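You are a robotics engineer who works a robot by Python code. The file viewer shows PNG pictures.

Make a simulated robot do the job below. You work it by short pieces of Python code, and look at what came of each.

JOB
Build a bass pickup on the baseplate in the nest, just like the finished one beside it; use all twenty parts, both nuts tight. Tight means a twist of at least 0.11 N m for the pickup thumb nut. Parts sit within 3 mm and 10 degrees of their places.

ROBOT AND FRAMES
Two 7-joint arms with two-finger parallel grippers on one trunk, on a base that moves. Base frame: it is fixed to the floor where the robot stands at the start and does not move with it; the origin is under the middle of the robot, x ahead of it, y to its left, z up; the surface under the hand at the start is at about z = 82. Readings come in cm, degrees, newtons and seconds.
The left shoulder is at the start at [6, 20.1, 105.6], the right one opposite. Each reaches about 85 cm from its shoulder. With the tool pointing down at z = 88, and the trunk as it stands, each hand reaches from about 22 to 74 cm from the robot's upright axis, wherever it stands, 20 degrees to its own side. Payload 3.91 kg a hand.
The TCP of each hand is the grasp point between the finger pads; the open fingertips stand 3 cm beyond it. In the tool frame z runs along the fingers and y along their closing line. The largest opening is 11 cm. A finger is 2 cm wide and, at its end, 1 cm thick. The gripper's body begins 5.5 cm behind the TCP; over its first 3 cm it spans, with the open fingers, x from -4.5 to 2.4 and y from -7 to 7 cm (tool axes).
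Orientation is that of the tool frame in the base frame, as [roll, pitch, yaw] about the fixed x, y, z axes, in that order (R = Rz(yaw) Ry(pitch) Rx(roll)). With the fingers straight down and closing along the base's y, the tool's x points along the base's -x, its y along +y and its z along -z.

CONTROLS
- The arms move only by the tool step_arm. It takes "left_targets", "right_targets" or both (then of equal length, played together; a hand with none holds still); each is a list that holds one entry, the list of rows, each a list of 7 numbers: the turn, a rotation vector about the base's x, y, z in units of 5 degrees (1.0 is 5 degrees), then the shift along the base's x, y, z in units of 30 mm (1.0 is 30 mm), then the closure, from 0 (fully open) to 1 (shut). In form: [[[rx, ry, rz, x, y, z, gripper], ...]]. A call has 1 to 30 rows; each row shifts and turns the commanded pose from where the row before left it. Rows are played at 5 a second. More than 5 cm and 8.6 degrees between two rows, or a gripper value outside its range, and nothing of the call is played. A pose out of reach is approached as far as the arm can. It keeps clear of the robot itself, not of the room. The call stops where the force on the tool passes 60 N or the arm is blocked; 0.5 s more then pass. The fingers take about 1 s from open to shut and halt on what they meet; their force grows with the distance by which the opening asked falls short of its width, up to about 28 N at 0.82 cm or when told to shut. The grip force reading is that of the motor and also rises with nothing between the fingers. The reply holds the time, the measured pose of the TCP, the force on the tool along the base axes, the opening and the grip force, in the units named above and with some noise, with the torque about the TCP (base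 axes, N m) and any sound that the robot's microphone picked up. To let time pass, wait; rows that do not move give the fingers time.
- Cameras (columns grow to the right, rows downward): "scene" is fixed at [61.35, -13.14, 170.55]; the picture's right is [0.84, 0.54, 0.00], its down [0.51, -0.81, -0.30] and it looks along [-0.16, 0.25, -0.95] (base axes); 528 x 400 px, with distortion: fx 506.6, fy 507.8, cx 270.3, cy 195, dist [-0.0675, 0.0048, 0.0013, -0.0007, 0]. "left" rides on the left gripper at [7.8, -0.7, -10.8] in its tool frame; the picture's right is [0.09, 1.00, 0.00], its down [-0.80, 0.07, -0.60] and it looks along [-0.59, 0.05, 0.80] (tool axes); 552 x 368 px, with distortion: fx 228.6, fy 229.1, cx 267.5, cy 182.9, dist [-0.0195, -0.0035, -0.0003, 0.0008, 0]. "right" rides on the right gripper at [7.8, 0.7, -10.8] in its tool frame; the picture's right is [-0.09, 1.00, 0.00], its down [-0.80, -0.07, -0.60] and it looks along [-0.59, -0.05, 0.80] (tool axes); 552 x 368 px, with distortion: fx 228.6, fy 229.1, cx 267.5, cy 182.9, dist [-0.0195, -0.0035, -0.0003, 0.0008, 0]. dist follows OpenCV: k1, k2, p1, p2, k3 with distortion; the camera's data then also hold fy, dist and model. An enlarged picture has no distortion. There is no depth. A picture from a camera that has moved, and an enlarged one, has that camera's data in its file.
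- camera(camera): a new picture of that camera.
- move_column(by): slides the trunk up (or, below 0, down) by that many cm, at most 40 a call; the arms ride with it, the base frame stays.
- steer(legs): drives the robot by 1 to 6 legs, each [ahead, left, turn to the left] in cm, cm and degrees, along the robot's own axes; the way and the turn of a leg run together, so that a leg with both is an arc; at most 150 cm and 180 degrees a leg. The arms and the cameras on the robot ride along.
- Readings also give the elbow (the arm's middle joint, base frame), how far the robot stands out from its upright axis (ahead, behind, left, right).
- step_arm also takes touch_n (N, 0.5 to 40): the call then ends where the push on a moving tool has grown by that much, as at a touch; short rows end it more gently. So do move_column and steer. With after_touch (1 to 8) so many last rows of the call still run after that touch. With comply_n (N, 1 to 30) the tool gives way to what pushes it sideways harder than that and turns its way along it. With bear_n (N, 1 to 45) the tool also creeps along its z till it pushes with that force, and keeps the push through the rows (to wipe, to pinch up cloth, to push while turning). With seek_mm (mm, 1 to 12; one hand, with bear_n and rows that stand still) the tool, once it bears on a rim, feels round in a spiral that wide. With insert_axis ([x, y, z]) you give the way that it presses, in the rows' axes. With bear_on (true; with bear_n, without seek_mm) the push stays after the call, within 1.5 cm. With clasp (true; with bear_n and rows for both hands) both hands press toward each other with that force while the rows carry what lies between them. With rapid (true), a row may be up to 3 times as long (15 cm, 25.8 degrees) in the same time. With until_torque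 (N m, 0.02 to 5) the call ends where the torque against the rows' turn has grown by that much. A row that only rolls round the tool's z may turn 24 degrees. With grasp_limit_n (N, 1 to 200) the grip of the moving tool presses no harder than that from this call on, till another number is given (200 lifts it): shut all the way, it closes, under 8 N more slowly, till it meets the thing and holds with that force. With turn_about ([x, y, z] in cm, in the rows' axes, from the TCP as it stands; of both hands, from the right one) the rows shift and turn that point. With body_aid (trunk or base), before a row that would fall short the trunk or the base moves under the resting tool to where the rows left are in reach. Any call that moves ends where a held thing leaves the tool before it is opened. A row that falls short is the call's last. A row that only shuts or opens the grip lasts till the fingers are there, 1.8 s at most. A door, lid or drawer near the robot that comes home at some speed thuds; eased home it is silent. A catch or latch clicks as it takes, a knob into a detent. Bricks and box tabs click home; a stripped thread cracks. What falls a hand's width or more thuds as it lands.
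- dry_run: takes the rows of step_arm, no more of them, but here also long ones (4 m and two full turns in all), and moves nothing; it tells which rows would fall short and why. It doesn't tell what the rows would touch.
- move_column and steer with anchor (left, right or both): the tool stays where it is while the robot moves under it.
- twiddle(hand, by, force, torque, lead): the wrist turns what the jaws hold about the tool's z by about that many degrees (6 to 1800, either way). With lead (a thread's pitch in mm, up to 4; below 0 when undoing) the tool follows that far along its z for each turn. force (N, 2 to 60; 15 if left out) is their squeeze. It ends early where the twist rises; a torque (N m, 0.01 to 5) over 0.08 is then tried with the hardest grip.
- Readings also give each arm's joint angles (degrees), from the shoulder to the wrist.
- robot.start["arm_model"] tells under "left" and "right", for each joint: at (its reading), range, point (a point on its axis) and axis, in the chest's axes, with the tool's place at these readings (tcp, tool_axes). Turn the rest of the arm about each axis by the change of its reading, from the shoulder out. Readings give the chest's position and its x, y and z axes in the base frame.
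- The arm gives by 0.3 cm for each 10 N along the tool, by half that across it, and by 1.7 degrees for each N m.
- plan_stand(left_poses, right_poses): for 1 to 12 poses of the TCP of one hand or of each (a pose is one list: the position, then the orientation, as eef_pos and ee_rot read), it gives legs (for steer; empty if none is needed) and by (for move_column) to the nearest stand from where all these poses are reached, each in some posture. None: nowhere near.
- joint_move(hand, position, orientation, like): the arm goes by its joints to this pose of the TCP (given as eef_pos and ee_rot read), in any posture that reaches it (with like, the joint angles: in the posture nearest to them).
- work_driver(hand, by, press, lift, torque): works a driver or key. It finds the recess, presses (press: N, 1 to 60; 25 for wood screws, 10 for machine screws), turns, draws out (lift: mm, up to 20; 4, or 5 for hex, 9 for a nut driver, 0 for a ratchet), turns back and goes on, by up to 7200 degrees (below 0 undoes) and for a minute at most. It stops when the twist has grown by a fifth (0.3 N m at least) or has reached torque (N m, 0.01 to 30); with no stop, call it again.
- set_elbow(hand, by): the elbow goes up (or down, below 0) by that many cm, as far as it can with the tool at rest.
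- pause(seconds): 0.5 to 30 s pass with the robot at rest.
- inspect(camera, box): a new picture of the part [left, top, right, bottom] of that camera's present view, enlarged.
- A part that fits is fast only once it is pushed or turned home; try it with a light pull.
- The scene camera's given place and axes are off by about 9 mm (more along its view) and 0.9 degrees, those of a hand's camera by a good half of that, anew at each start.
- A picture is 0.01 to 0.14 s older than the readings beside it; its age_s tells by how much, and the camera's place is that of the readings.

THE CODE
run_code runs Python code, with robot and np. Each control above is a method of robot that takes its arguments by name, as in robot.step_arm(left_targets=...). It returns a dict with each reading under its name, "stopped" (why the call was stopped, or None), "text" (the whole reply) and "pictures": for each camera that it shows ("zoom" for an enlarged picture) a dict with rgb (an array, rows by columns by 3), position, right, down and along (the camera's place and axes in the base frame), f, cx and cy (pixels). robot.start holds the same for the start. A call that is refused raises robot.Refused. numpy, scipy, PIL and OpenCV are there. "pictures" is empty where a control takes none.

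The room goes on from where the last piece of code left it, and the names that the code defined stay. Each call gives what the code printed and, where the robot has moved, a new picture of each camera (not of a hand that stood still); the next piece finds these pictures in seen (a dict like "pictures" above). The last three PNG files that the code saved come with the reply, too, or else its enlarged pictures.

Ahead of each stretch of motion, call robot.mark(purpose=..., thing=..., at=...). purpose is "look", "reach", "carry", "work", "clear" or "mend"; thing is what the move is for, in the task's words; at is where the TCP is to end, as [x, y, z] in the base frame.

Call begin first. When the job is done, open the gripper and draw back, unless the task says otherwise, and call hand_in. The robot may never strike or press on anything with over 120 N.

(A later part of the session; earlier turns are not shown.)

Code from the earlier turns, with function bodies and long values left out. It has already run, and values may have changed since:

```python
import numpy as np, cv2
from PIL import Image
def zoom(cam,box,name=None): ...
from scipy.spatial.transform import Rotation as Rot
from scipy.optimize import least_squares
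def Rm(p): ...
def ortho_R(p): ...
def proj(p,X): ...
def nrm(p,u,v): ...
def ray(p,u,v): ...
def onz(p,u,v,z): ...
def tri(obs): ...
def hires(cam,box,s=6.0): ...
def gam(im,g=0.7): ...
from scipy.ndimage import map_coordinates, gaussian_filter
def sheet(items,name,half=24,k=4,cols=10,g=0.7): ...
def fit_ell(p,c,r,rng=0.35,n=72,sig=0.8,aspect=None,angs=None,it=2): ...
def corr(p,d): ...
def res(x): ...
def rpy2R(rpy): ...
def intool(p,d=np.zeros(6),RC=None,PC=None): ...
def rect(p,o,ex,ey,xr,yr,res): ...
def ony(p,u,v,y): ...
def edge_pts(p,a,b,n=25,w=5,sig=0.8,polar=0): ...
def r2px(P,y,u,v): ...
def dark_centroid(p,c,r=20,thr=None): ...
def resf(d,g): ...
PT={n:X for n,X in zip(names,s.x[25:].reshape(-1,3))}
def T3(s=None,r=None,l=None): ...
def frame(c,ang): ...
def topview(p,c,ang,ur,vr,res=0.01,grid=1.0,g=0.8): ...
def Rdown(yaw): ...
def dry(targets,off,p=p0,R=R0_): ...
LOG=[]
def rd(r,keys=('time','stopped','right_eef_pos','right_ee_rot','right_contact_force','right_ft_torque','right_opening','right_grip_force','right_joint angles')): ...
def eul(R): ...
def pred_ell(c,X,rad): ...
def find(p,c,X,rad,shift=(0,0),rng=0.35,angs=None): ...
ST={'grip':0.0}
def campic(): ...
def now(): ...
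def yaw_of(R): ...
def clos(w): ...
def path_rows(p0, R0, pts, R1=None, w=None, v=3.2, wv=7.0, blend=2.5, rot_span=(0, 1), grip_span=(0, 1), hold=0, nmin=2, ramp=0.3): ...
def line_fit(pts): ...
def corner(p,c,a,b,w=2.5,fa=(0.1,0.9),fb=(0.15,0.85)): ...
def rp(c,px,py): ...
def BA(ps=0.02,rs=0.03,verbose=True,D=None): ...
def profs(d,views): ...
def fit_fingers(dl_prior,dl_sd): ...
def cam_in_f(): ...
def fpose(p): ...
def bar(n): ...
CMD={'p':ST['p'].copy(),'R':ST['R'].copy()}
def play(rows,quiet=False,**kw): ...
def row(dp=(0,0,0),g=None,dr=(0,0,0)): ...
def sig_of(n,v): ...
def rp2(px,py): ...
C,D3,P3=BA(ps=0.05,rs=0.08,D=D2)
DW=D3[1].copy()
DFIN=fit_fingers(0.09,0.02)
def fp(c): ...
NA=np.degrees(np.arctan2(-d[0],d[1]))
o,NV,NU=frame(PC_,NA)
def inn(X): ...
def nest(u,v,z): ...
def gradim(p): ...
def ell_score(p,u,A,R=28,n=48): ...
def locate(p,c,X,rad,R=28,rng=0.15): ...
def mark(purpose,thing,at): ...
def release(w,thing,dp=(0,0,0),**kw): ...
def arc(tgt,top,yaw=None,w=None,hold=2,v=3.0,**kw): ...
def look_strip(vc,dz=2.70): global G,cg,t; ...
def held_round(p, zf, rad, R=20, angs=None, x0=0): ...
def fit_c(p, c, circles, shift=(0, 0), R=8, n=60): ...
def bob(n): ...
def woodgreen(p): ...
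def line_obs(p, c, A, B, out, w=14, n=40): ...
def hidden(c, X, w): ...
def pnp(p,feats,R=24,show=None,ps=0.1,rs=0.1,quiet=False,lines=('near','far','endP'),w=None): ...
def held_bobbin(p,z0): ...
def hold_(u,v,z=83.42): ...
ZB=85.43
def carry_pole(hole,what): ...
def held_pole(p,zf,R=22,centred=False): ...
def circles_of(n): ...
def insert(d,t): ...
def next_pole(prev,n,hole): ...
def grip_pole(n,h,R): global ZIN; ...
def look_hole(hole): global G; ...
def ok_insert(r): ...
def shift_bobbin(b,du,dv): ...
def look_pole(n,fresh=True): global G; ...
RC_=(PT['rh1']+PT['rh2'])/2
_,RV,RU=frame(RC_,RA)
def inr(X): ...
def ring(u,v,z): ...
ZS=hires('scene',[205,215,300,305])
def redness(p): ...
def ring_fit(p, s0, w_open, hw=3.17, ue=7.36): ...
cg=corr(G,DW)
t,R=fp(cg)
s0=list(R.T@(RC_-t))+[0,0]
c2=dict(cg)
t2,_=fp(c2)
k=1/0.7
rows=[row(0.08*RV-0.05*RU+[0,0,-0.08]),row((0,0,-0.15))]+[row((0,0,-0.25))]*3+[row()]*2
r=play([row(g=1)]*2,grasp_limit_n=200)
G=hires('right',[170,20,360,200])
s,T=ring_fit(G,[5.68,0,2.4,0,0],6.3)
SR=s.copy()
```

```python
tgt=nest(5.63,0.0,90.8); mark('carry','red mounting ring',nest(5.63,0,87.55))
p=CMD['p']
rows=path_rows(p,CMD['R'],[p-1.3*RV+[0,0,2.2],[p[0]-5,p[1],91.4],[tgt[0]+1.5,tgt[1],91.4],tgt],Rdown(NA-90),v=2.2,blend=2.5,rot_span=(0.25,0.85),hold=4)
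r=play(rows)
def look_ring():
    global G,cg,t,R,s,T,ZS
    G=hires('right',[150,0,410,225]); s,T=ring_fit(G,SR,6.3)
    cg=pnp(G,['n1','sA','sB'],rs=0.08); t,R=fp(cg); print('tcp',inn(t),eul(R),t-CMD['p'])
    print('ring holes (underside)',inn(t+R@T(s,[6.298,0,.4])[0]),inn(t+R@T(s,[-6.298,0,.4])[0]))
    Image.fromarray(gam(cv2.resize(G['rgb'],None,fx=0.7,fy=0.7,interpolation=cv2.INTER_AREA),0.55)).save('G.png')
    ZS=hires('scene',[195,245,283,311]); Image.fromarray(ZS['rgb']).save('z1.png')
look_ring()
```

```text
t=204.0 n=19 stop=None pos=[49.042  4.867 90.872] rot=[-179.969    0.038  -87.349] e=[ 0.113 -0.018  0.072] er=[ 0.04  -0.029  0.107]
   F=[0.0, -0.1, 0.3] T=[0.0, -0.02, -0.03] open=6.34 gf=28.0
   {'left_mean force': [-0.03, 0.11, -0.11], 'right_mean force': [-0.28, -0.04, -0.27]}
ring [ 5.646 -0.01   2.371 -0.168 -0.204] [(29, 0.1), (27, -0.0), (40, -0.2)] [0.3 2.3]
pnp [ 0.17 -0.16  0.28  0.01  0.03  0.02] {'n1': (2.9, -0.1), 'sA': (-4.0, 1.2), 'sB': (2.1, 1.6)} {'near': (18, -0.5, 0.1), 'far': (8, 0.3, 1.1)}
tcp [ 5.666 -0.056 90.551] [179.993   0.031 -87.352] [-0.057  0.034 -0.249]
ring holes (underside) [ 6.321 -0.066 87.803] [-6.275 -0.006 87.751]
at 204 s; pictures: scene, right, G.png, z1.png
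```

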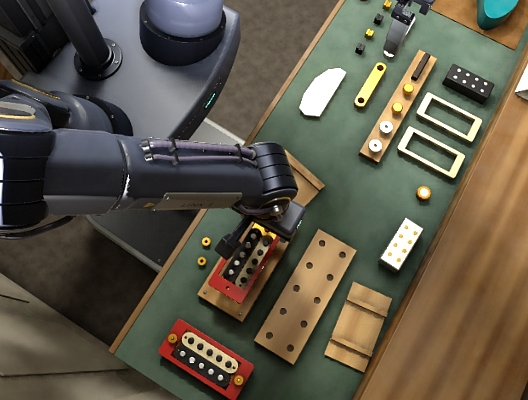

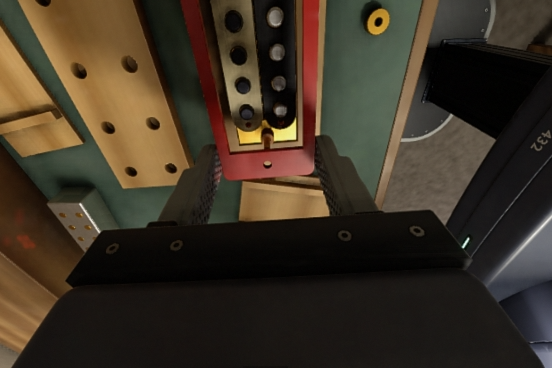

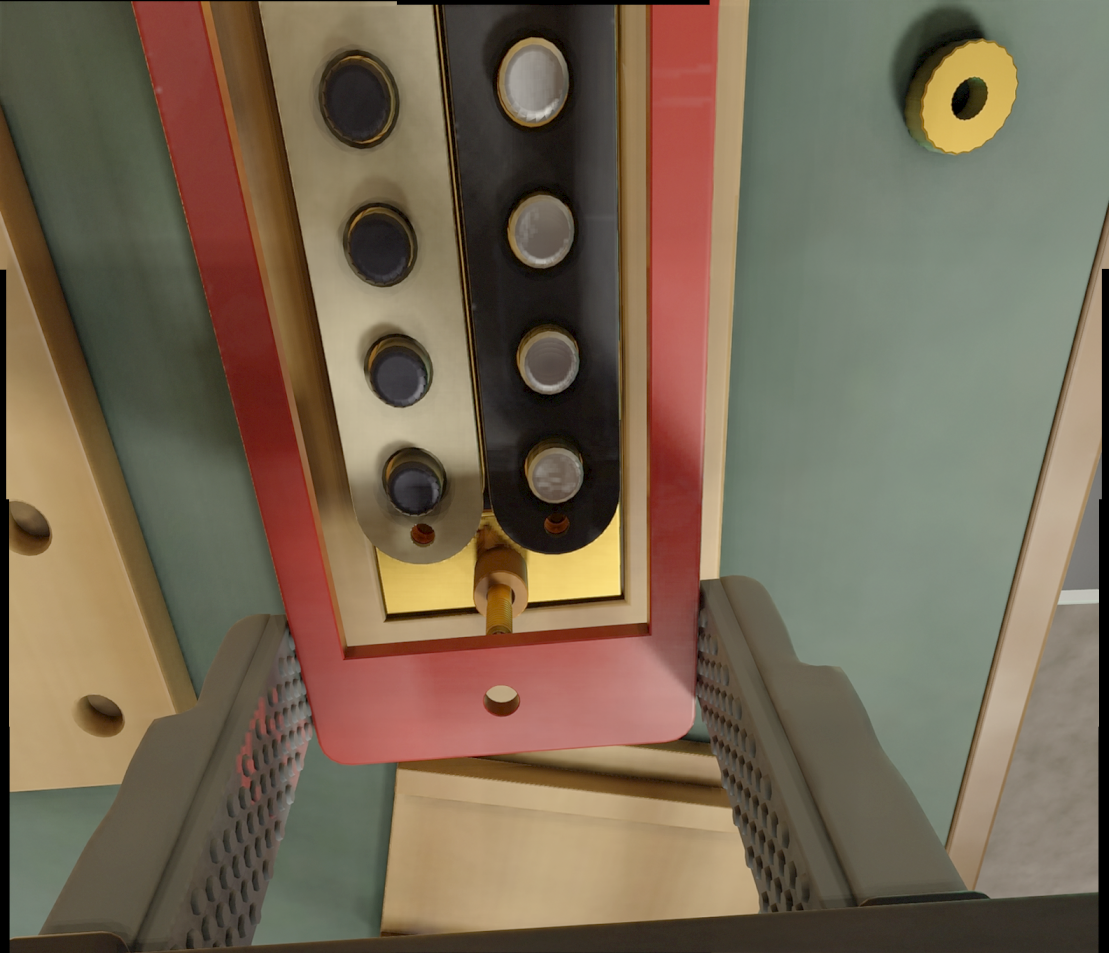

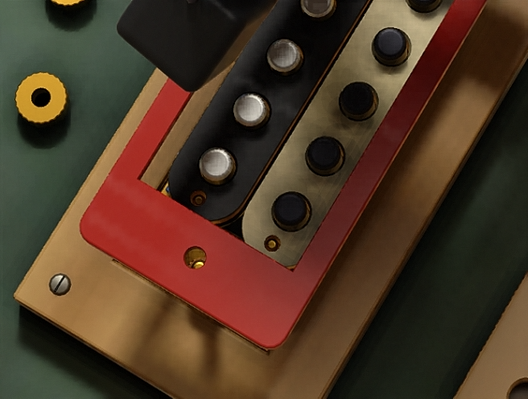

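```python
def scene_ring(ZS,ztop,guess=None):
    cz=corr(ZS,D3[0]); X=nest(-6.3,0,ztop) if guess is None else guess
    cc=proj(cz,X)+fit_c(ZS,cz,[(X,.295,(0,360))],R=10); H=onz(cz,*cc,ztop)
    cs=proj(cz,PT['sC'])+fit_c(ZS,cz,[(PT['sC'],.3,(0,360))],R=4); cn=proj(cz,PT['n2'])+fit_c(ZS,cz,[(PT['n2'],.27,(0,360))],R=4)
    print('hole',inn(H),'sC err',onz(cz,*cs,PT['sC'][2])-PT['sC'],'n2 err',onz(cz,*cn,PT['n2'][2])-PT['n2'])
    return cz,H
cz,H=scene_ring(ZS,88.43)
im=topview(cz,nest(0,0,86.337),NA,(-7.6,-3.6),(-2,2),0.008,g=0.6,grid=0.25)
c0=corr(G,DW); t0,R0_=fp(c0); print('reported tcp',inn(t0))
im2=topview(c0,nest(0,0,85.43),NA,(-1,7.6),(-2,2),0.008,g=0.55,grid=0.5)
Image.fromarray(np.hstack([im,im2])).save('t1.png')
```

```text
hole [-6.309  0.037 88.43 ] sC err [0.019 0.021 0.   ] n2 err [ 0. -0.  0.]
reported tcp [ 5.607  0.112 90.872]
at 204 s; pictures: t1.png
```

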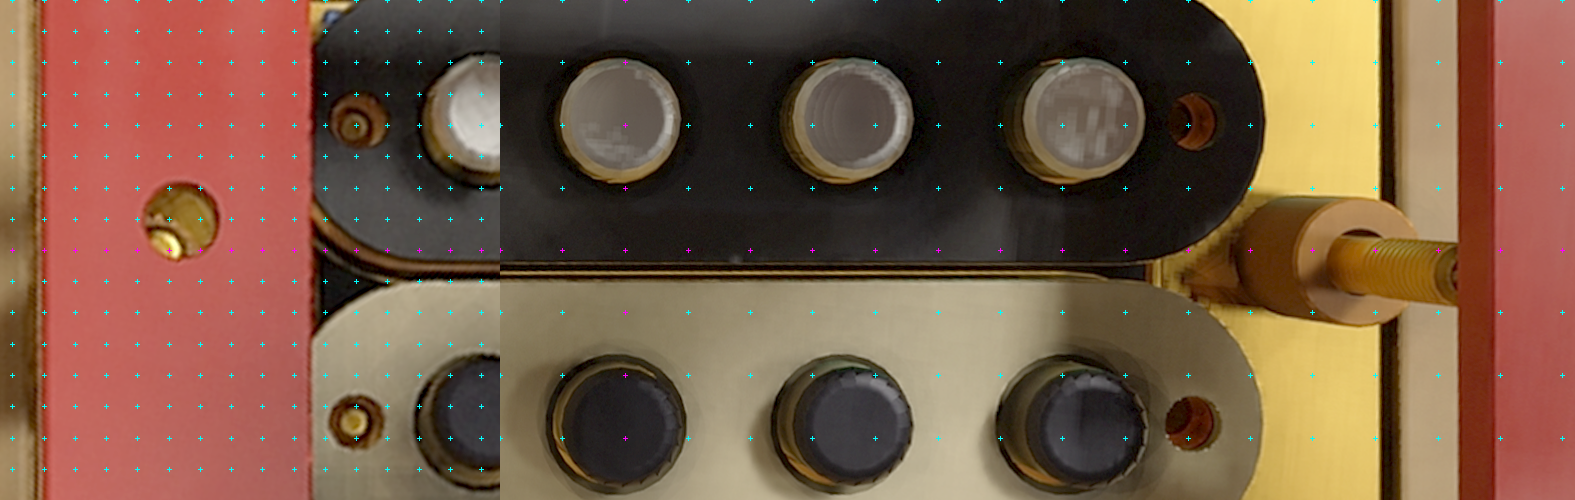

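```python
rows=path_rows(CMD['p'],CMD['R'],[CMD['p']+0.04*NV+[0,0,-1.4]],Rot.from_rotvec(np.radians([0,0,-0.35])).as_matrix()@CMD['R'],v=0.45,hold=3)
r=play(rows,touch_n=6)
def look_ring2(ztop):
    global G,ZS,s,c0
    G=hires('right',[200,40,340,200]); s,T=ring_fit(G,SR,6.3)
    ZS=hires('scene',[195,245,283,311]); cz,H=scene_ring(ZS,ztop)
    c0=corr(G,DW); t0,R0_=fp(c0); print('reported tcp',inn(t0),eul(R0_),'near hole',inn(t0+R0_@T(s,[6.298,0,.4])[0]),'far',inn(t0+R0_@T(s,[-6.298,0,.4])[0]))
    Image.fromarray(np.hstack([topview(cz,nest(0,0,min(86.337,ztop)),NA,(-7.6,-3.6),(-2.8,2.8),0.008,g=0.6,grid=0.25),topview(c0,nest(0,0,85.43),NA,(0,8.2),(-2.8,2.8),0.008,g=0.55,grid=0.5)])).save('t1.png')
look_ring2(87.03)
```

```text
t=205.8 n=8 stop=None pos=[48.871  4.951 89.41 ] rot=[179.88    0.032 -87.845] e=[-0.098  0.065  0.01 ] er=[ 0.027  0.121 -0.04 ]
   F=[-0.3, 0.7, 0.2] T=[0.04, 0.0, 0.01] open=6.34 gf=28.6
   {'left_mean force': [-0.02, -0.03, 0.11], 'right_mean force': [0.05, -0.06, -0.08]}
ring [ 5.631 -0.001  2.406 -0.014 -0.327] [(13, -0.0), (20, 0.0), (40, -0.1)] [-0.   2.3]
hole [-6.234 -0.153 87.03 ] sC err [0.019 0.021 0.   ] n2 err [ 0. -0.  0.]
reported tcp [ 5.699 -0.055 89.41 ] [179.88    0.032 -87.845] near hole [ 6.369 -0.057 86.64 ] far [-6.226 -0.14  86.561]
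at 206 s; pictures: scene, right, t1.png
```

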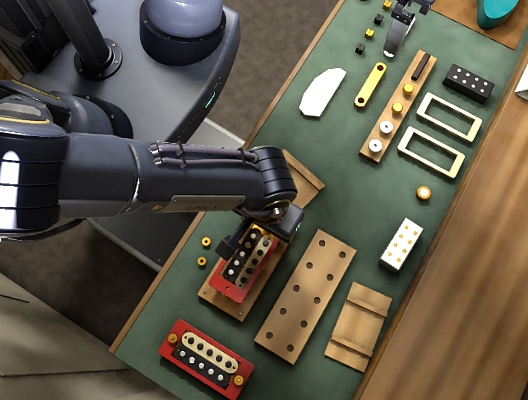

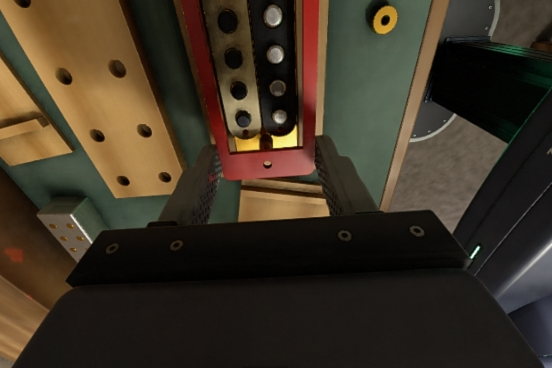

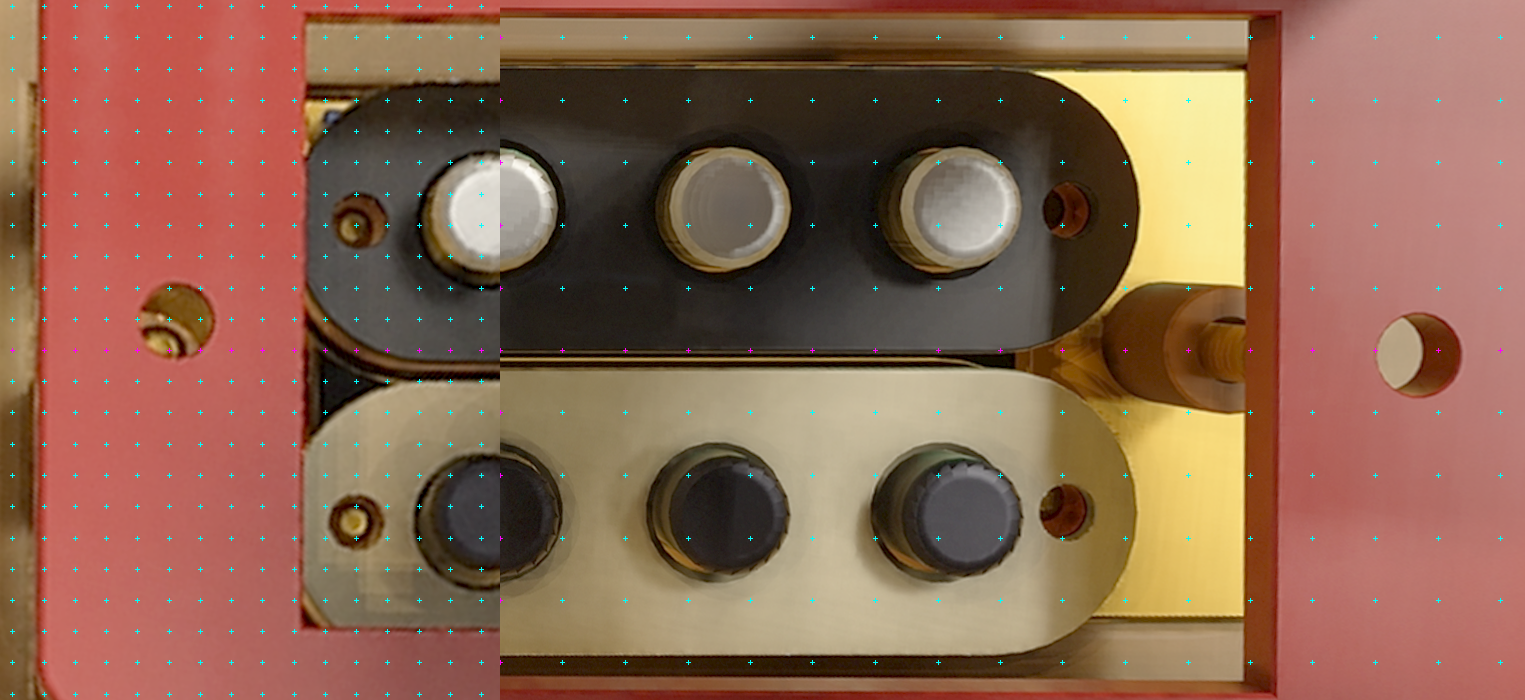

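```python
rows=[row(0.11*NV-0.065*NU+[0,0,-0.03],dr=(0,0,0.18)),row(),row()]
r=play(rows,quiet=True)
ZS=hires('scene',[195,245,283,311]); cz,H=scene_ring(ZS,87.0); e=inn(H)[:2]-[-6.31,0.0]; print(e)
if np.hypot(*e)<0.1:
    r=play([row((0,0,-0.14))]*4+[row()]*2,touch_n=5)
    look_ring2(86.44)
```

```text
hole [-6.311  0.007 87.   ] sC err [0.019 0.021 0.   ] n2 err [ 0. -0.  0.]
[-0.001  0.007]
t=207.9 n=6 stop=None pos=[48.889  4.953 88.656] rot=[179.923  -0.073 -87.695] e=[-0.193  0.127 -0.154] er=[-0.076  0.074 -0.07 ]
   F=[1.4, -1.1, 0.1] T=[-0.01, -0.02, 0.09] open=6.34 gf=27.7
   {'left_mean force': [-0.12, 0.15, -0.03], 'right_mean force': [0.41, -0.67, -0.22]}
ring [ 5.629 -0.004  2.404 -0.083 -0.256] [(13, 0.0), (20, 0.0), (40, -0.0)] [-0.  3.]
hole [-6.275  0.016 86.44 ] sC err [0.019 0.021 0.   ] n2 err [ 0. -0.  0.]
reported tcp [ 5.7   -0.037 88.656] [179.923  -0.073 -87.695] near hole [ 6.367 -0.043 85.879] far [-6.228 -0.077 85.839]
at 208 s; pictures: scene, right, t1.png
```

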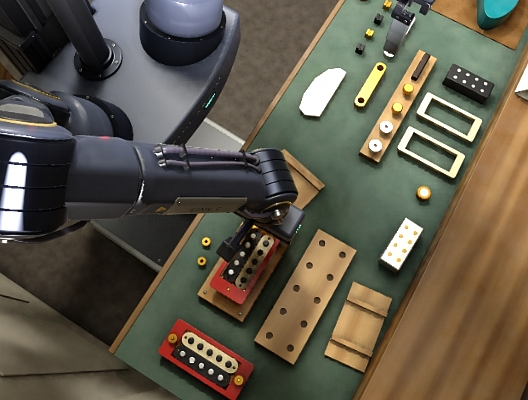

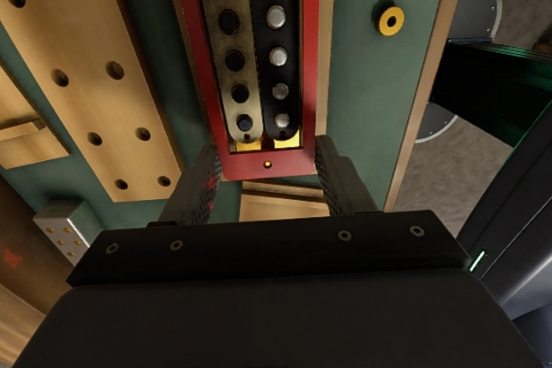

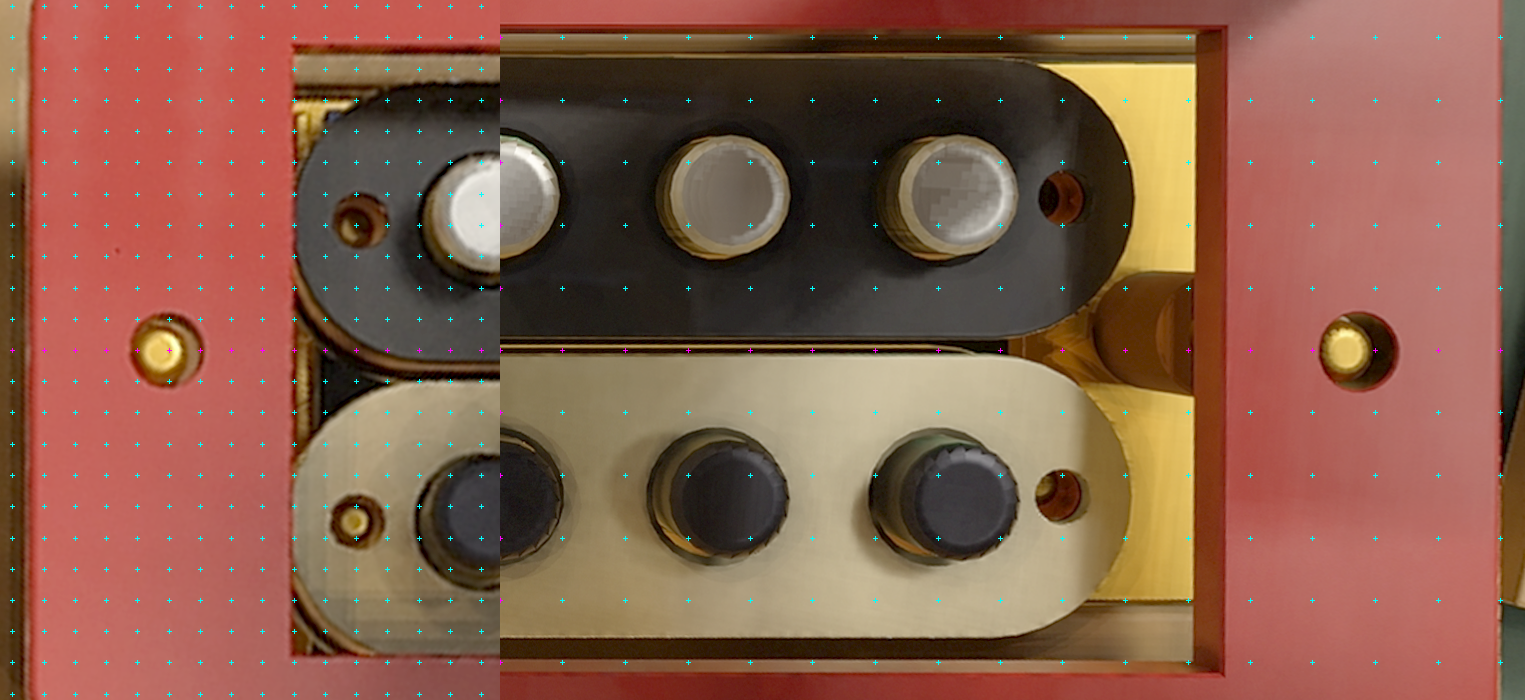

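```python
rows=[row(-0.04*NU+[0,0,-0.15])]+[row((0,0,-0.15))]*6+[row((0,0,-0.1))]+[row()]*3
r=play(rows,touch_n=5)
look_ring2(85.25)
```

```text
t=210.3 n=11 stop=None pos=[48.908  4.903 87.685] rot=[179.935  -0.008 -87.897] e=[-0.175  0.117  0.025] er=[-0.011  0.064 -0.271]
   F=[0.0, -0.7, -0.5] T=[-0.02, -0.01, 0.01] open=6.34 gf=27.9
   {'left_mean force': [-0.07, -0.19, -0.1], 'right_mean force': [-0.22, 0.18, -0.22]}
ring [ 5.643 -0.003  2.407 -0.051 -0.256] [(13, -0.0), (20, 0.1), (40, -0.0)] [-0.5  2. ]
hole [-6.333 -0.028 85.25 ] sC err [0.019 0.021 0.   ] n2 err [ 0. -0.  0.]
reported tcp [ 5.65  -0.02  87.685] [179.935  -0.008 -87.897] near hole [ 6.306 -0.021 84.906] far [-6.29  -0.107 84.852]
at 210 s; pictures: scene, right, t1.png
```

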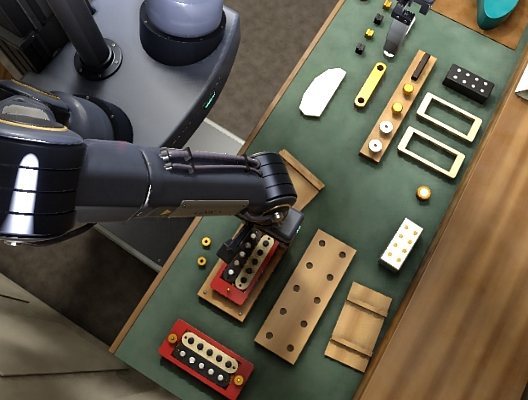

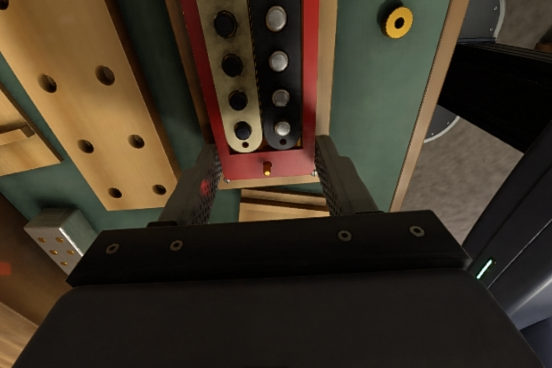

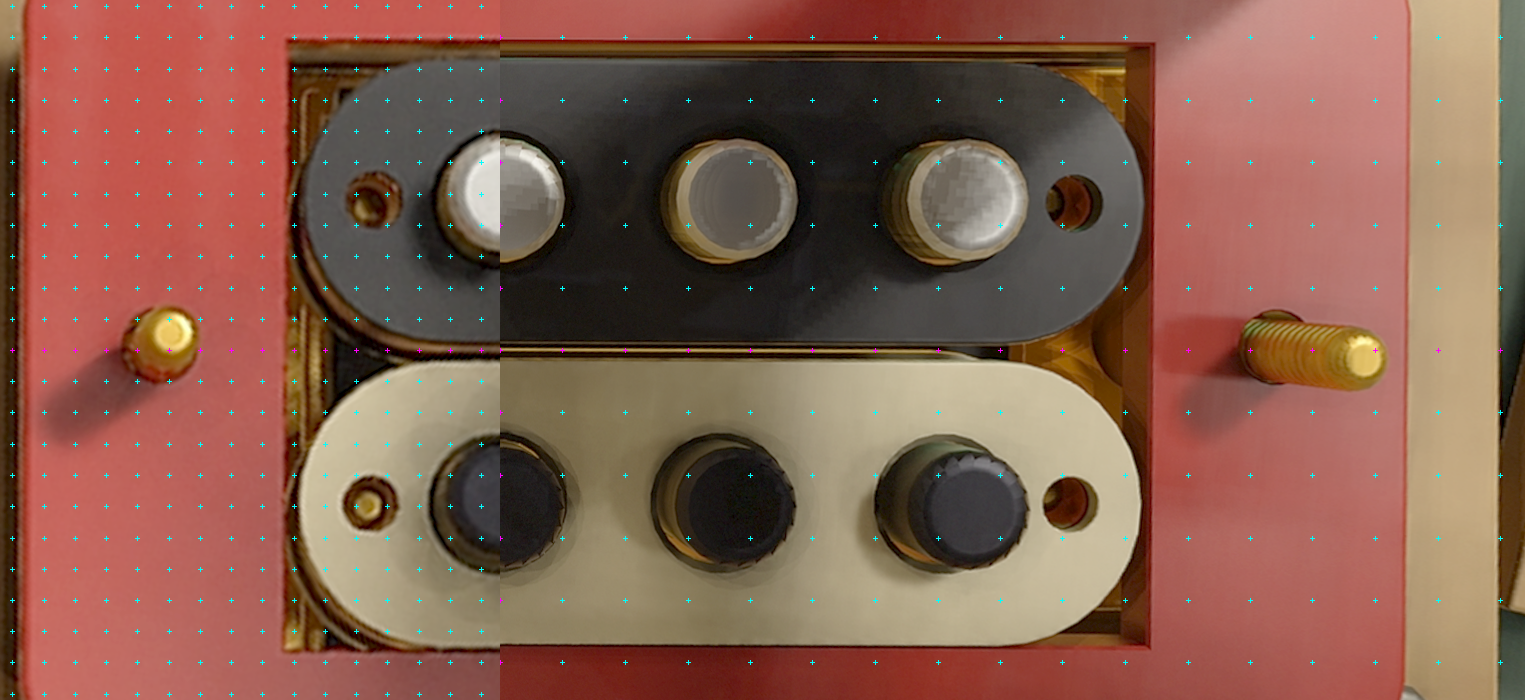

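```python
r=play([row((0,0,-0.09)),row(),row()],touch_n=5)
r=release(7.1,'red mounting ring')
CMD['p']=CMD['p']+[-0.08,0.07,0.0]; CMD['R']=Rot.from_rotvec(np.radians([0,0.08,-0.1])).as_matrix()@CMD['R']
tgt=PT['n1']+[0,0,2.6]; mark('reach','thumb nut',tgt)
r=play(arc(tgt,90.6,NA-90,w=2.4,blend=1.5,v=2.6,hold=3,grip_span=(0.2,0.62)))
def look_nut(n,feats):
    global G
    G=hires('right',[130,60,360,215]); cg=pnp(G,feats); t,R=fp(cg); h=R.T@(PT[n]-t); print('nut in fingers',h,'tcp-cmd',t-CMD['p'],eul(R))
    Image.fromarray(gam(cv2.resize(G['rgb'],None,fx=0.6,fy=0.6,interpolation=cv2.INTER_AREA),0.6)).save('G.png'); return h,R
h,R=look_nut('n1',['n1','n2','sC'])
ZS=hires('scene',[205,215,300,305]); Image.fromarray(ZS['rgb']).save('z1.png')
```

```text
t=211.1 n=3 stop=None pos=[48.943  4.888 87.654] rot=[179.894  -0.088 -87.839] e=[-0.14   0.102  0.084] er=[-0.093  0.102 -0.213]
   F=[-0.4, -1.4, 0.4] T=[-0.04, 0.01, 0.05] open=6.34 gf=27.7
   {'left_mean force': [0.11, 0.05, -0.21], 'right_mean force': [-0.04, 0.17, 0.11]}
t=212.4 n=1 stop=None pos=[48.939  4.926 87.651] rot=[179.823  -0.1   -87.831] e=[-0.144  0.14   0.081] er=[-0.107  0.173 -0.205]
   F=[0.3, -0.1, 0.0] T=[-0.01, -0.03, 0.01] open=7.16 gf=0.0
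   {'left_mean force': [0.02, 0.27, -0.06], 'right_mean force': [0.06, 0.14, 0.26]}
t=215.1 n=13 stop=None pos=[41.062 -2.102 85.502] rot=[-179.937   -0.113  -87.374] e=[ 0.016 -0.049 -0.013] er=[-0.11  -0.068  0.082]
   F=[-0.2, -0.3, -0.1] T=[-0.03, 0.01, 0.02] open=2.41 gf=0.0
   {'left_mean force': [-0.09, 0.2, 0.46], 'right_mean force': [0.08, -0.08, -0.01]}
pnp [ 0.02  0.08  0.01 -0.02  0.01 -0.01] {'n1': (0.2, 0.0), 'n2': (-0.1, 0.0)} {}
nut in fingers [ 0.019 -0.004  2.633] tcp-cmd [-0.008  0.023  0.033] [-179.941   -0.096  -87.364]
at 215 s; pictures: scene, right, G.png, z1.png
```

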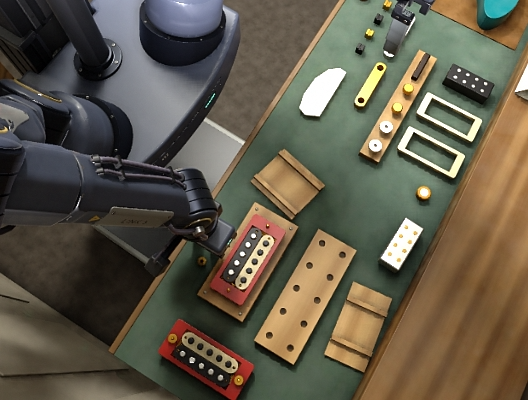

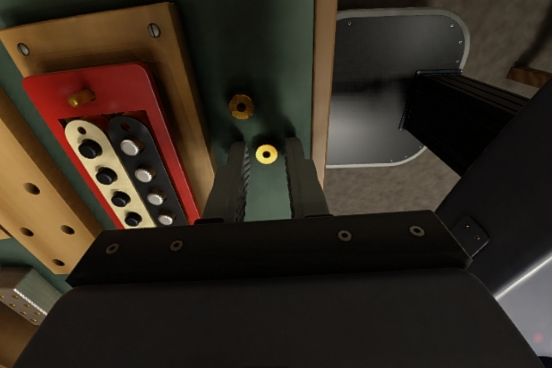

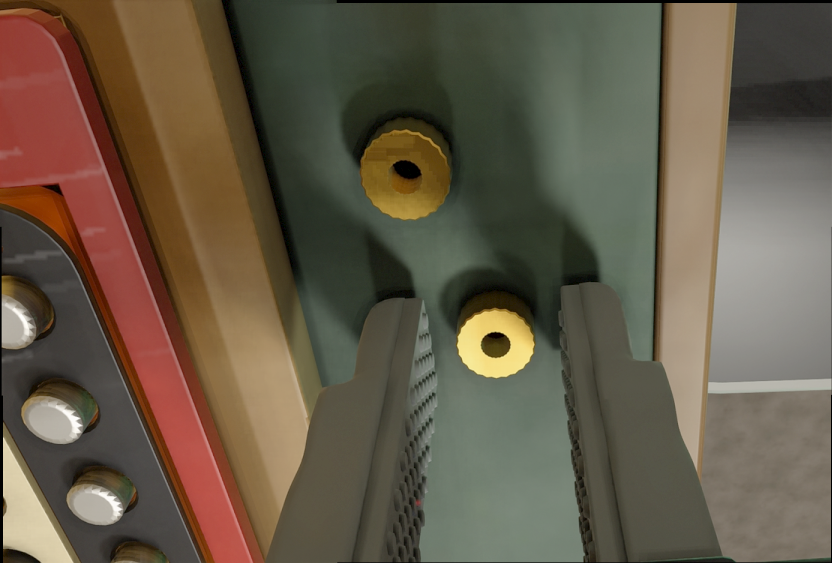

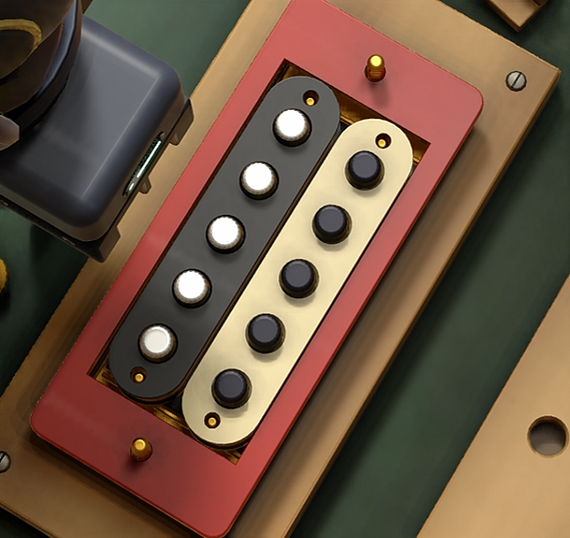

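```python
GA=hires('right',[5,0,290,230]); ca=pnp(GA,['n1','n2','sC','sD'],lines=()); cz=corr(ZS,D3[0])
def measure(n,X,circ,views,R=10):
    X=np.array(X,float); p,c=views[0]; u0=proj(c,X)+fit_c(p,c,circ(X),R=6); X=onz(c,*u0,X[2]); ob=[(c,*u0)]
    for p,c in views[1:]:
        u=proj(c,X)
        if not(20<u[0]<p['rgb'].shape[1]-20 and 20<u[1]<p['rgb'].shape[0]-20): return
        ob.append((c,*(u+fit_c(p,c,circ(X),R=R))))
    Y,e=tri(ob); print(n,inn(Y),e); return Y,ob
F_=(0,360); vs=[(ZS,cz),(GA,ca)]
hole=lambda X:[(X,.218,F_)]; pole=lambda X:[(X,.35,F_),(X-[0,0,.11],.45,F_)]; post=lambda X:[(X,.158,F_),(X-[0,0,.09],.238,F_)]
for b,v0 in (('kb',-1.2),('cb',1.2)):
    measure(b+'1',nest(-4.6,v0,ZB),hole,vs)
    for k in range(4): measure(f'{b} pole {k}',nest(1.8*(k-2),v0,85.85),pole,vs,R=16)
Y,_=measure('postM',nest(-6.3,0,86.337),post,vs)
uP=proj(cz,PT['postP'])+fit_c(ZS,cz,post(PT['postP']),R=5); POSTP=onz(cz,*uP,86.337); uM=proj(cz,PT['postM'])+fit_c(ZS,cz,post(PT['postM']),R=5); POSTM=onz(cz,*uM,86.337); print(inn(POSTP),inn(POSTM))
Image.fromarray(np.hstack([topview(c,nest(0,0,85.18),NA,(-8,0),(-3.6,3.6),0.0125,g=0.6,grid=1) for c in (cz,ca)])).save('t1.png')
```

```text
pnp [ 0.03  0.1  -0.07 -0.    0.   -0.  ] {'n1': (-0.0, -0.5), 'n2': (0.3, 1.1), 'sC': (-1.5, -1.5), 'sD': (0.2, -0.1)} {}
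kb1 [-4.625 -1.206 85.399] [0.009, 0.009]
kb pole 0 [-3.616 -1.155 85.906] [0.013, 0.013]
kb pole 1 [-1.841 -1.154 85.915] [0.005, 0.005]
kb pole 2 [-0.051 -1.149 85.91 ] [0.001, 0.001]
kb pole 3 [ 1.76  -1.157 85.913] [0.001, 0.001]
cb1 [-4.657  1.248 85.365] [0.0, 0.0]
cb pole 0 [-3.617  1.241 85.926] [0.024, 0.024]
cb pole 1 [-1.833  1.237 85.93 ] [0.02, 0.02]
cb pole 2 [-0.031  1.237 85.92 ] [0.018, 0.018]
cb pole 3 [ 1.774  1.234 85.911] [0.013, 0.013]
postM [-6.328  0.017 86.394] [0.013, 0.013]
[ 6.258  0.038 86.337] [-6.309  0.014 86.337]
at 215 s; pictures: t1.png
```

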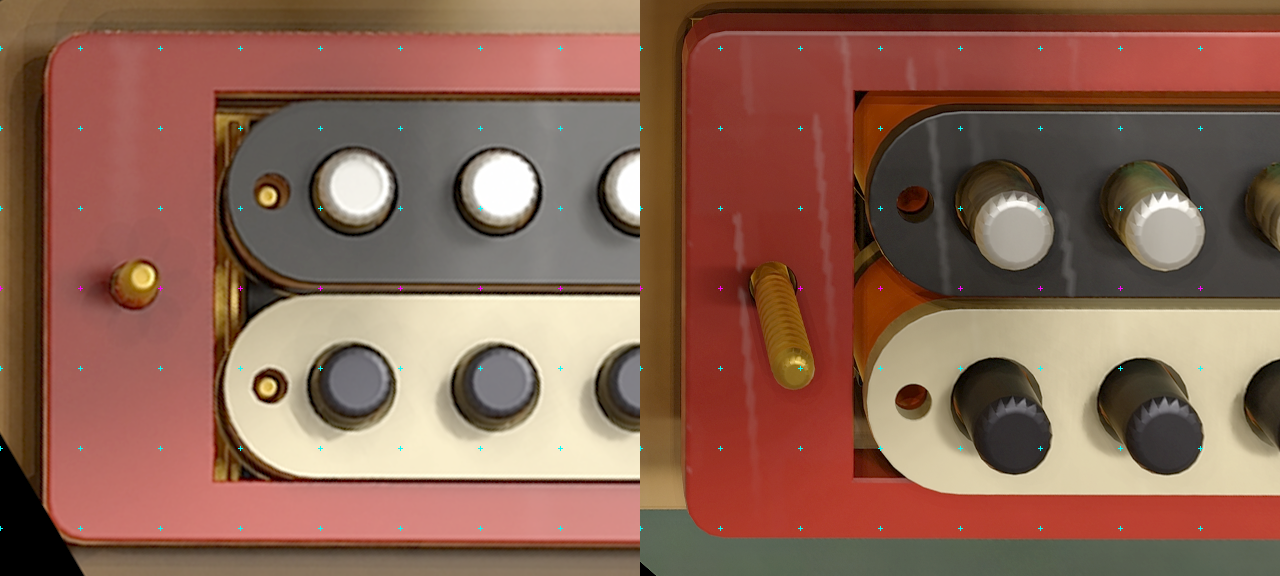

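```python
def grip_nut(n,h,R,feats):
    global ZIN
    dp=R@np.array([h[0],h[1],h[2]-2.55])
    r=play([row(dp),row(g=1),row(g=1)],grasp_limit_n=16); assert 1.3<r['right_opening']<1.65
    h,R=look_nut(n,feats); ZIN=0.5*h[2]+0.5*2.55
def held_nut(p):
    q=intool(p,DFIN); X=np.array([0,0,ZIN]); dv=fit_c(p,q,[(X,.27,F_)],R=20); dv=fit_c(p,q,[(X,.27,F_)],shift=dv,R=3); return onz(q,*(proj(q,X)+dv),ZIN)
def look_post(P,feats):
    global G
    G=hires('right',[170,40,400,200]); cg=pnp(G,feats); t,R=fp(cg); h=held_nut(G); foot=t+R@(h+[0,0,0.9]); d=inn(foot)-inn(P)
    print('held',h,'foot-post',d,'tcp-cmd',t-CMD['p'],eul(R))
    im=gam(G['rgb'],0.6).copy(); th=np.linspace(0,2*np.pi,28); O=np.stack([np.cos(th),np.sin(th),0*th],1)
    for X,rad,col in [(P-[0,0,.09],.24,(0,255,0)),(np.r_[P[:2],85.13],.24,(0,255,0)),(foot,.76,(255,0,255)),(t+R@h,.27,(0,255,255))]:
        for e in proj(cg,X+rad*O): cv2.circle(im,(int(round(e[0])),int(round(e[1]))),1,col,-1)
    u=proj(cg,P).astype(int); Image.fromarray(im[max(u[1]-330,0):u[1]+220,u[0]-330:u[0]+330]).save('G.png'); return d,t
for b,v0,du in (('kb',-1.19,-0.02),('cb',1.24,-0.045)):
    PT[b+'1']=nest(-4.605+du,v0,85.41); PT[b+'2']=nest(4.605+du,v0,85.41)
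grip_nut('n1',h,R,['n1','n2','sC'])
tgt=POSTP+[0,0,0.55+0.9+ZIN]; mark('carry','thumb nut',POSTP+[0,0,0.7+ZIN])
r=play(arc(tgt,91.0,None,blend=1.6,v=2.4,hold=3))
d,t=look_post(POSTP,['sA','sB','kb2','cb2'])
```

```text
t=216.6 n=3 stop=None pos=[41.081 -1.994 85.498] rot=[-179.814    0.137  -87.431] e=[0.029 0.078 0.065] er=[ 0.145 -0.18   0.024]
   F=[0.0, 1.0, 0.6] T=[-0.04, -0.03, -0.01] open=1.41 gf=13.7
   {'left_mean force': [-0.2, -0.49, -0.11], 'right_mean force': [-0.01, 0.0, -0.21]}
pnp [ 0.02 -0.03  0.03  0.02  0.03 -0.04] {'n1': (1.3, -3.2), 'n2': (-0.8, 0.5)} {}
nut in fingers [0.054 0.019 2.542] tcp-cmd [0.003 0.069 0.025] [-179.813    0.118  -87.379]
t=219.3 n=13 stop=None pos=[49.004  5.568 90.341] rot=[-179.865    0.093  -87.373] e=[0.064 0.054 0.008] er=[ 0.099 -0.13   0.083]
   F=[-0.3, 0.8, -0.3] T=[0.0, -0.03, -0.02] open=1.41 gf=14.1
   {'left_mean force': [0.19, -0.1, 0.31], 'right_mean force': [0.23, -0.34, -0.25]}
pnp [ 0.05 -0.    0.05  0.   -0.06 -0.03] {'sA': (-1.0, 0.4), 'sB': (-0.7, 1.6), 'kb2': (3.3, -0.3), 'cb2': (2.0, 0.4)} {'near': (19, -0.3, 0.1), 'far': (13, -0.2, 0.4), 'endP': (5, -0.6, 0.1)}
held [-0.023 -0.002  2.546] foot-post [0.111 0.047 0.512] tcp-cmd [ 0.029  0.085 -0.038] [-179.797    0.085  -87.386]
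at 219 s; pictures: scene, right, G.png
```

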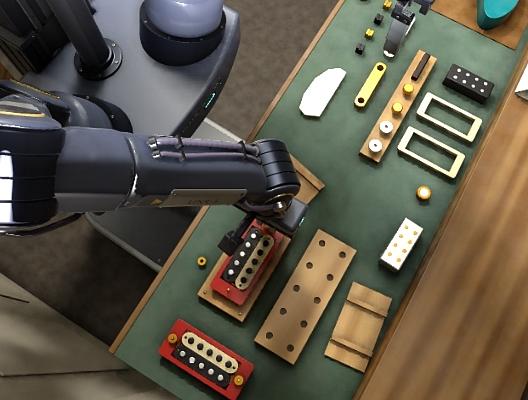

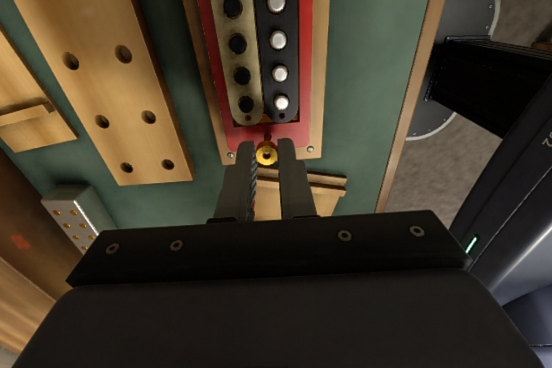

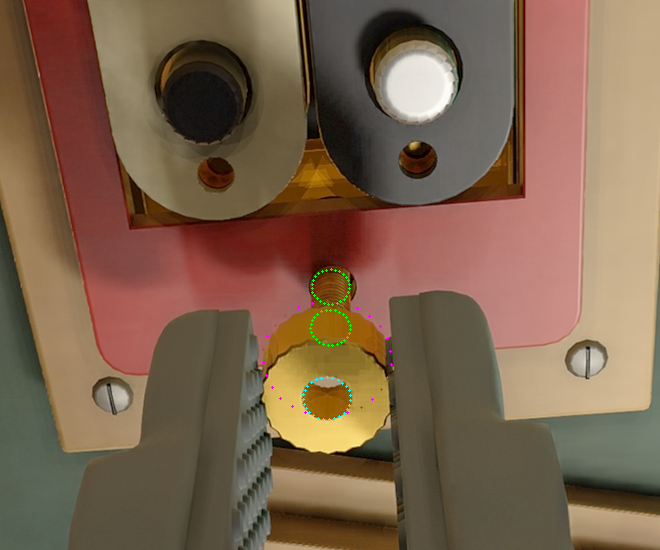

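```python
rows=[row(-0.10*NU-0.045*NV+[0,0,-0.15]),row((0,0,-0.15))]+[row((0,0,-0.1))]*10+[row()]*2
r=play(rows,touch_n=4)
print(r['text'][:60])
d,t=look_post(POSTP,['sA','sB','kb2','cb2'])
```

```text
t=222.9 n=14 stop=None pos=[48.975  5.412 88.939] rot=[-179.812    0.219  -87.317] e=[ 0.076  0.001 -0.094] er=[ 0.227 -0.178  0.139]
   F=[-1.2, 3.3, 0.7] T=[0.08, 0.01, -0.01] open=1.41 gf=13.7
   {'left_mean force': [0.0, -0.16, 0.02], 'right_mean force': [-0.06, 1.05, 0.4]}
time: 222.9
left_eef_pos: [52.95, 35.82, 113.99]
left_ee_rot
pnp [ 0.08  0.11 -0.05  0.05 -0.13 -0.03] {'sA': (-1.5, -0.8), 'sB': (-1.6, 0.9), 'kb2': (2.2, 0.8), 'cb2': (1.9, 0.3)} {'near': (19, 0.0, 0.1), 'far': (12, -0.5, 0.3), 'endP': (9, -1.1, 0.2)}
held [-0.016 -0.001  2.546] foot-post [-0.024  0.005 -0.741] tcp-cmd [0.028 0.052 0.009] [-179.696    0.161  -87.375]
at 223 s; pictures: scene, right, G.png
```

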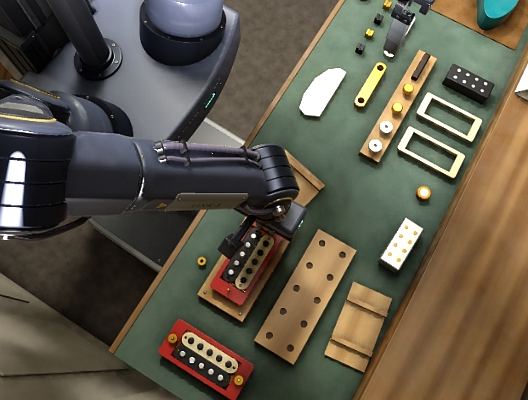

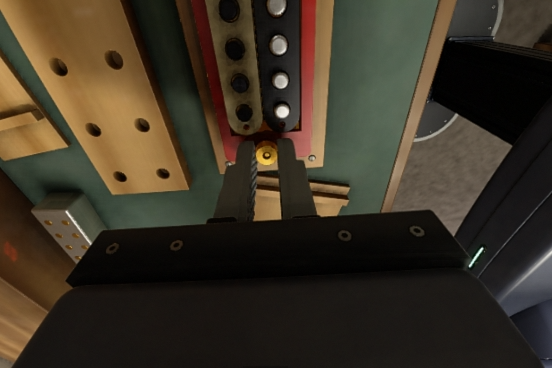

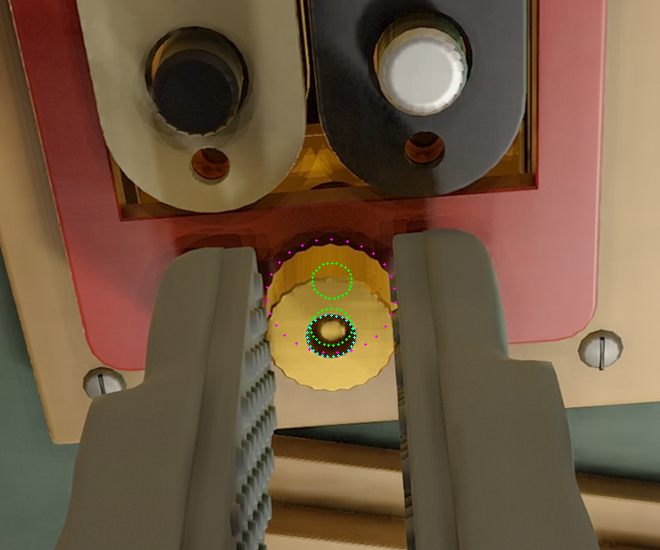

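```python
rows=[row(0.02*NU+[0,0,-0.07])]+[row((0,0,-0.07))]*6+[row()]*2
r=play(rows,touch_n=5)
d,t=look_post(POSTP,['sA','sB','kb2','cb2'])
```

```text
t=224.8 n=9 stop=None pos=[48.888  5.365 88.714] rot=[-179.779    0.181  -87.364] e=[-0.01  -0.066  0.171] er=[ 0.191 -0.212  0.092]
   F=[-1.8, 3.0, 4.5] T=[0.05, 0.01, -0.01] open=1.41 gf=14.0
   {'left_mean force': [-0.64, -0.11, -0.26], 'right_mean force': [-1.96, 2.73, 4.29]}
pnp [ 0.    0.15  0.05  0.07 -0.03 -0.  ] {'sA': (-1.5, -0.9), 'kb2': (0.4, 1.5), 'cb2': (-0.3, 0.5)} {'near': (19, 0.2, 0.1), 'far': (11, -0.0, 0.4), 'endP': (9, -0.9, 0.2)}
held [-0.029  0.     2.546] foot-post [ 0.027 -0.027 -1.032] tcp-cmd [0.    0.071 0.207] [-179.757    0.113  -87.383]
at 225 s; pictures: scene, right, G.png
```

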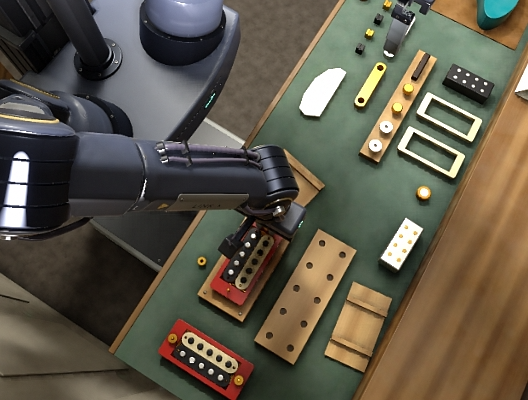

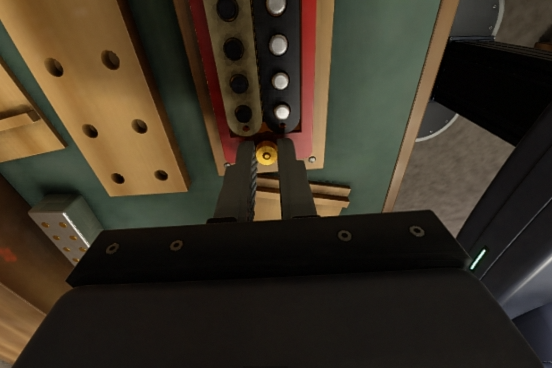

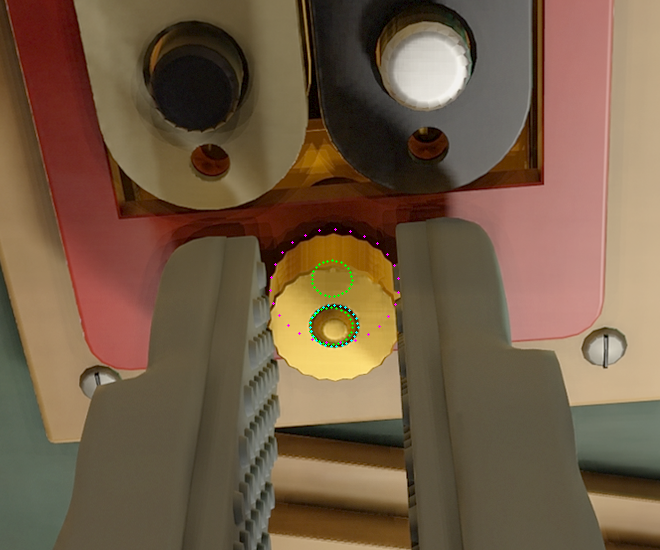

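```python
mark('work','thumb nut',[POSTP[0],POSTP[1],88.6])
r=play([row((-0.03,0.04,0.1)),row(),row()])
def twid(by,lead=0.5,force=12,torque=0.15):
    r=robot.twiddle(hand='right',by=by,force=force,torque=torque,lead=lead); LOG.append(r)
    ST['p'],ST['R']=now(); ST['grip']=clos(r['right_opening'])
    print({k:v for k,v in r.items() if k not in robot.start or k in('stopped','time','right_contact_force','right_ft_torque','right_opening','right_joint angles')})
    print(inn(ST['p']),eul(ST['R'])); return r
r=twid(720)
G=hires('right',[200,100,340,200]); Image.fromarray(gam(G['rgb'],0.6)).save('G.png')
```

```text
t=225.5 n=3 stop=None pos=[48.845  5.527 88.867] rot=[-179.637    0.189  -87.368] e=[-0.023  0.056  0.224] er=[ 0.205 -0.354  0.088]
   F=[0.9, 2.5, 3.2] T=[0.05, -0.01, 0.02] open=1.41 gf=13.9
   {'left_mean force': [-0.02, 0.23, -0.27], 'right_mean force': [0.8, 2.02, 3.97]}
{'stopped': None, 'time': 263.1, 'left_mean force': [-0.01, 0.05, -0.05], 'right_contact_force': [-0.3, 0.0, 0.5], 'right_mean force': [-0.03, -0.05, -0.16], 'right_ft_torque': [-0.04, 0.02, -0.01], 'right_opening': 2.32, 'right_joint angles': [-49.1, 45.1, -38.1, 112.8, 11.6, 36.1, 96.8], 'fingers rolled': 720.0, 'strokes': 5}
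[ 6.247 -0.015 88.696] [179.734   0.093  91.931]
at 263 s; pictures: scene, right, G.png
```

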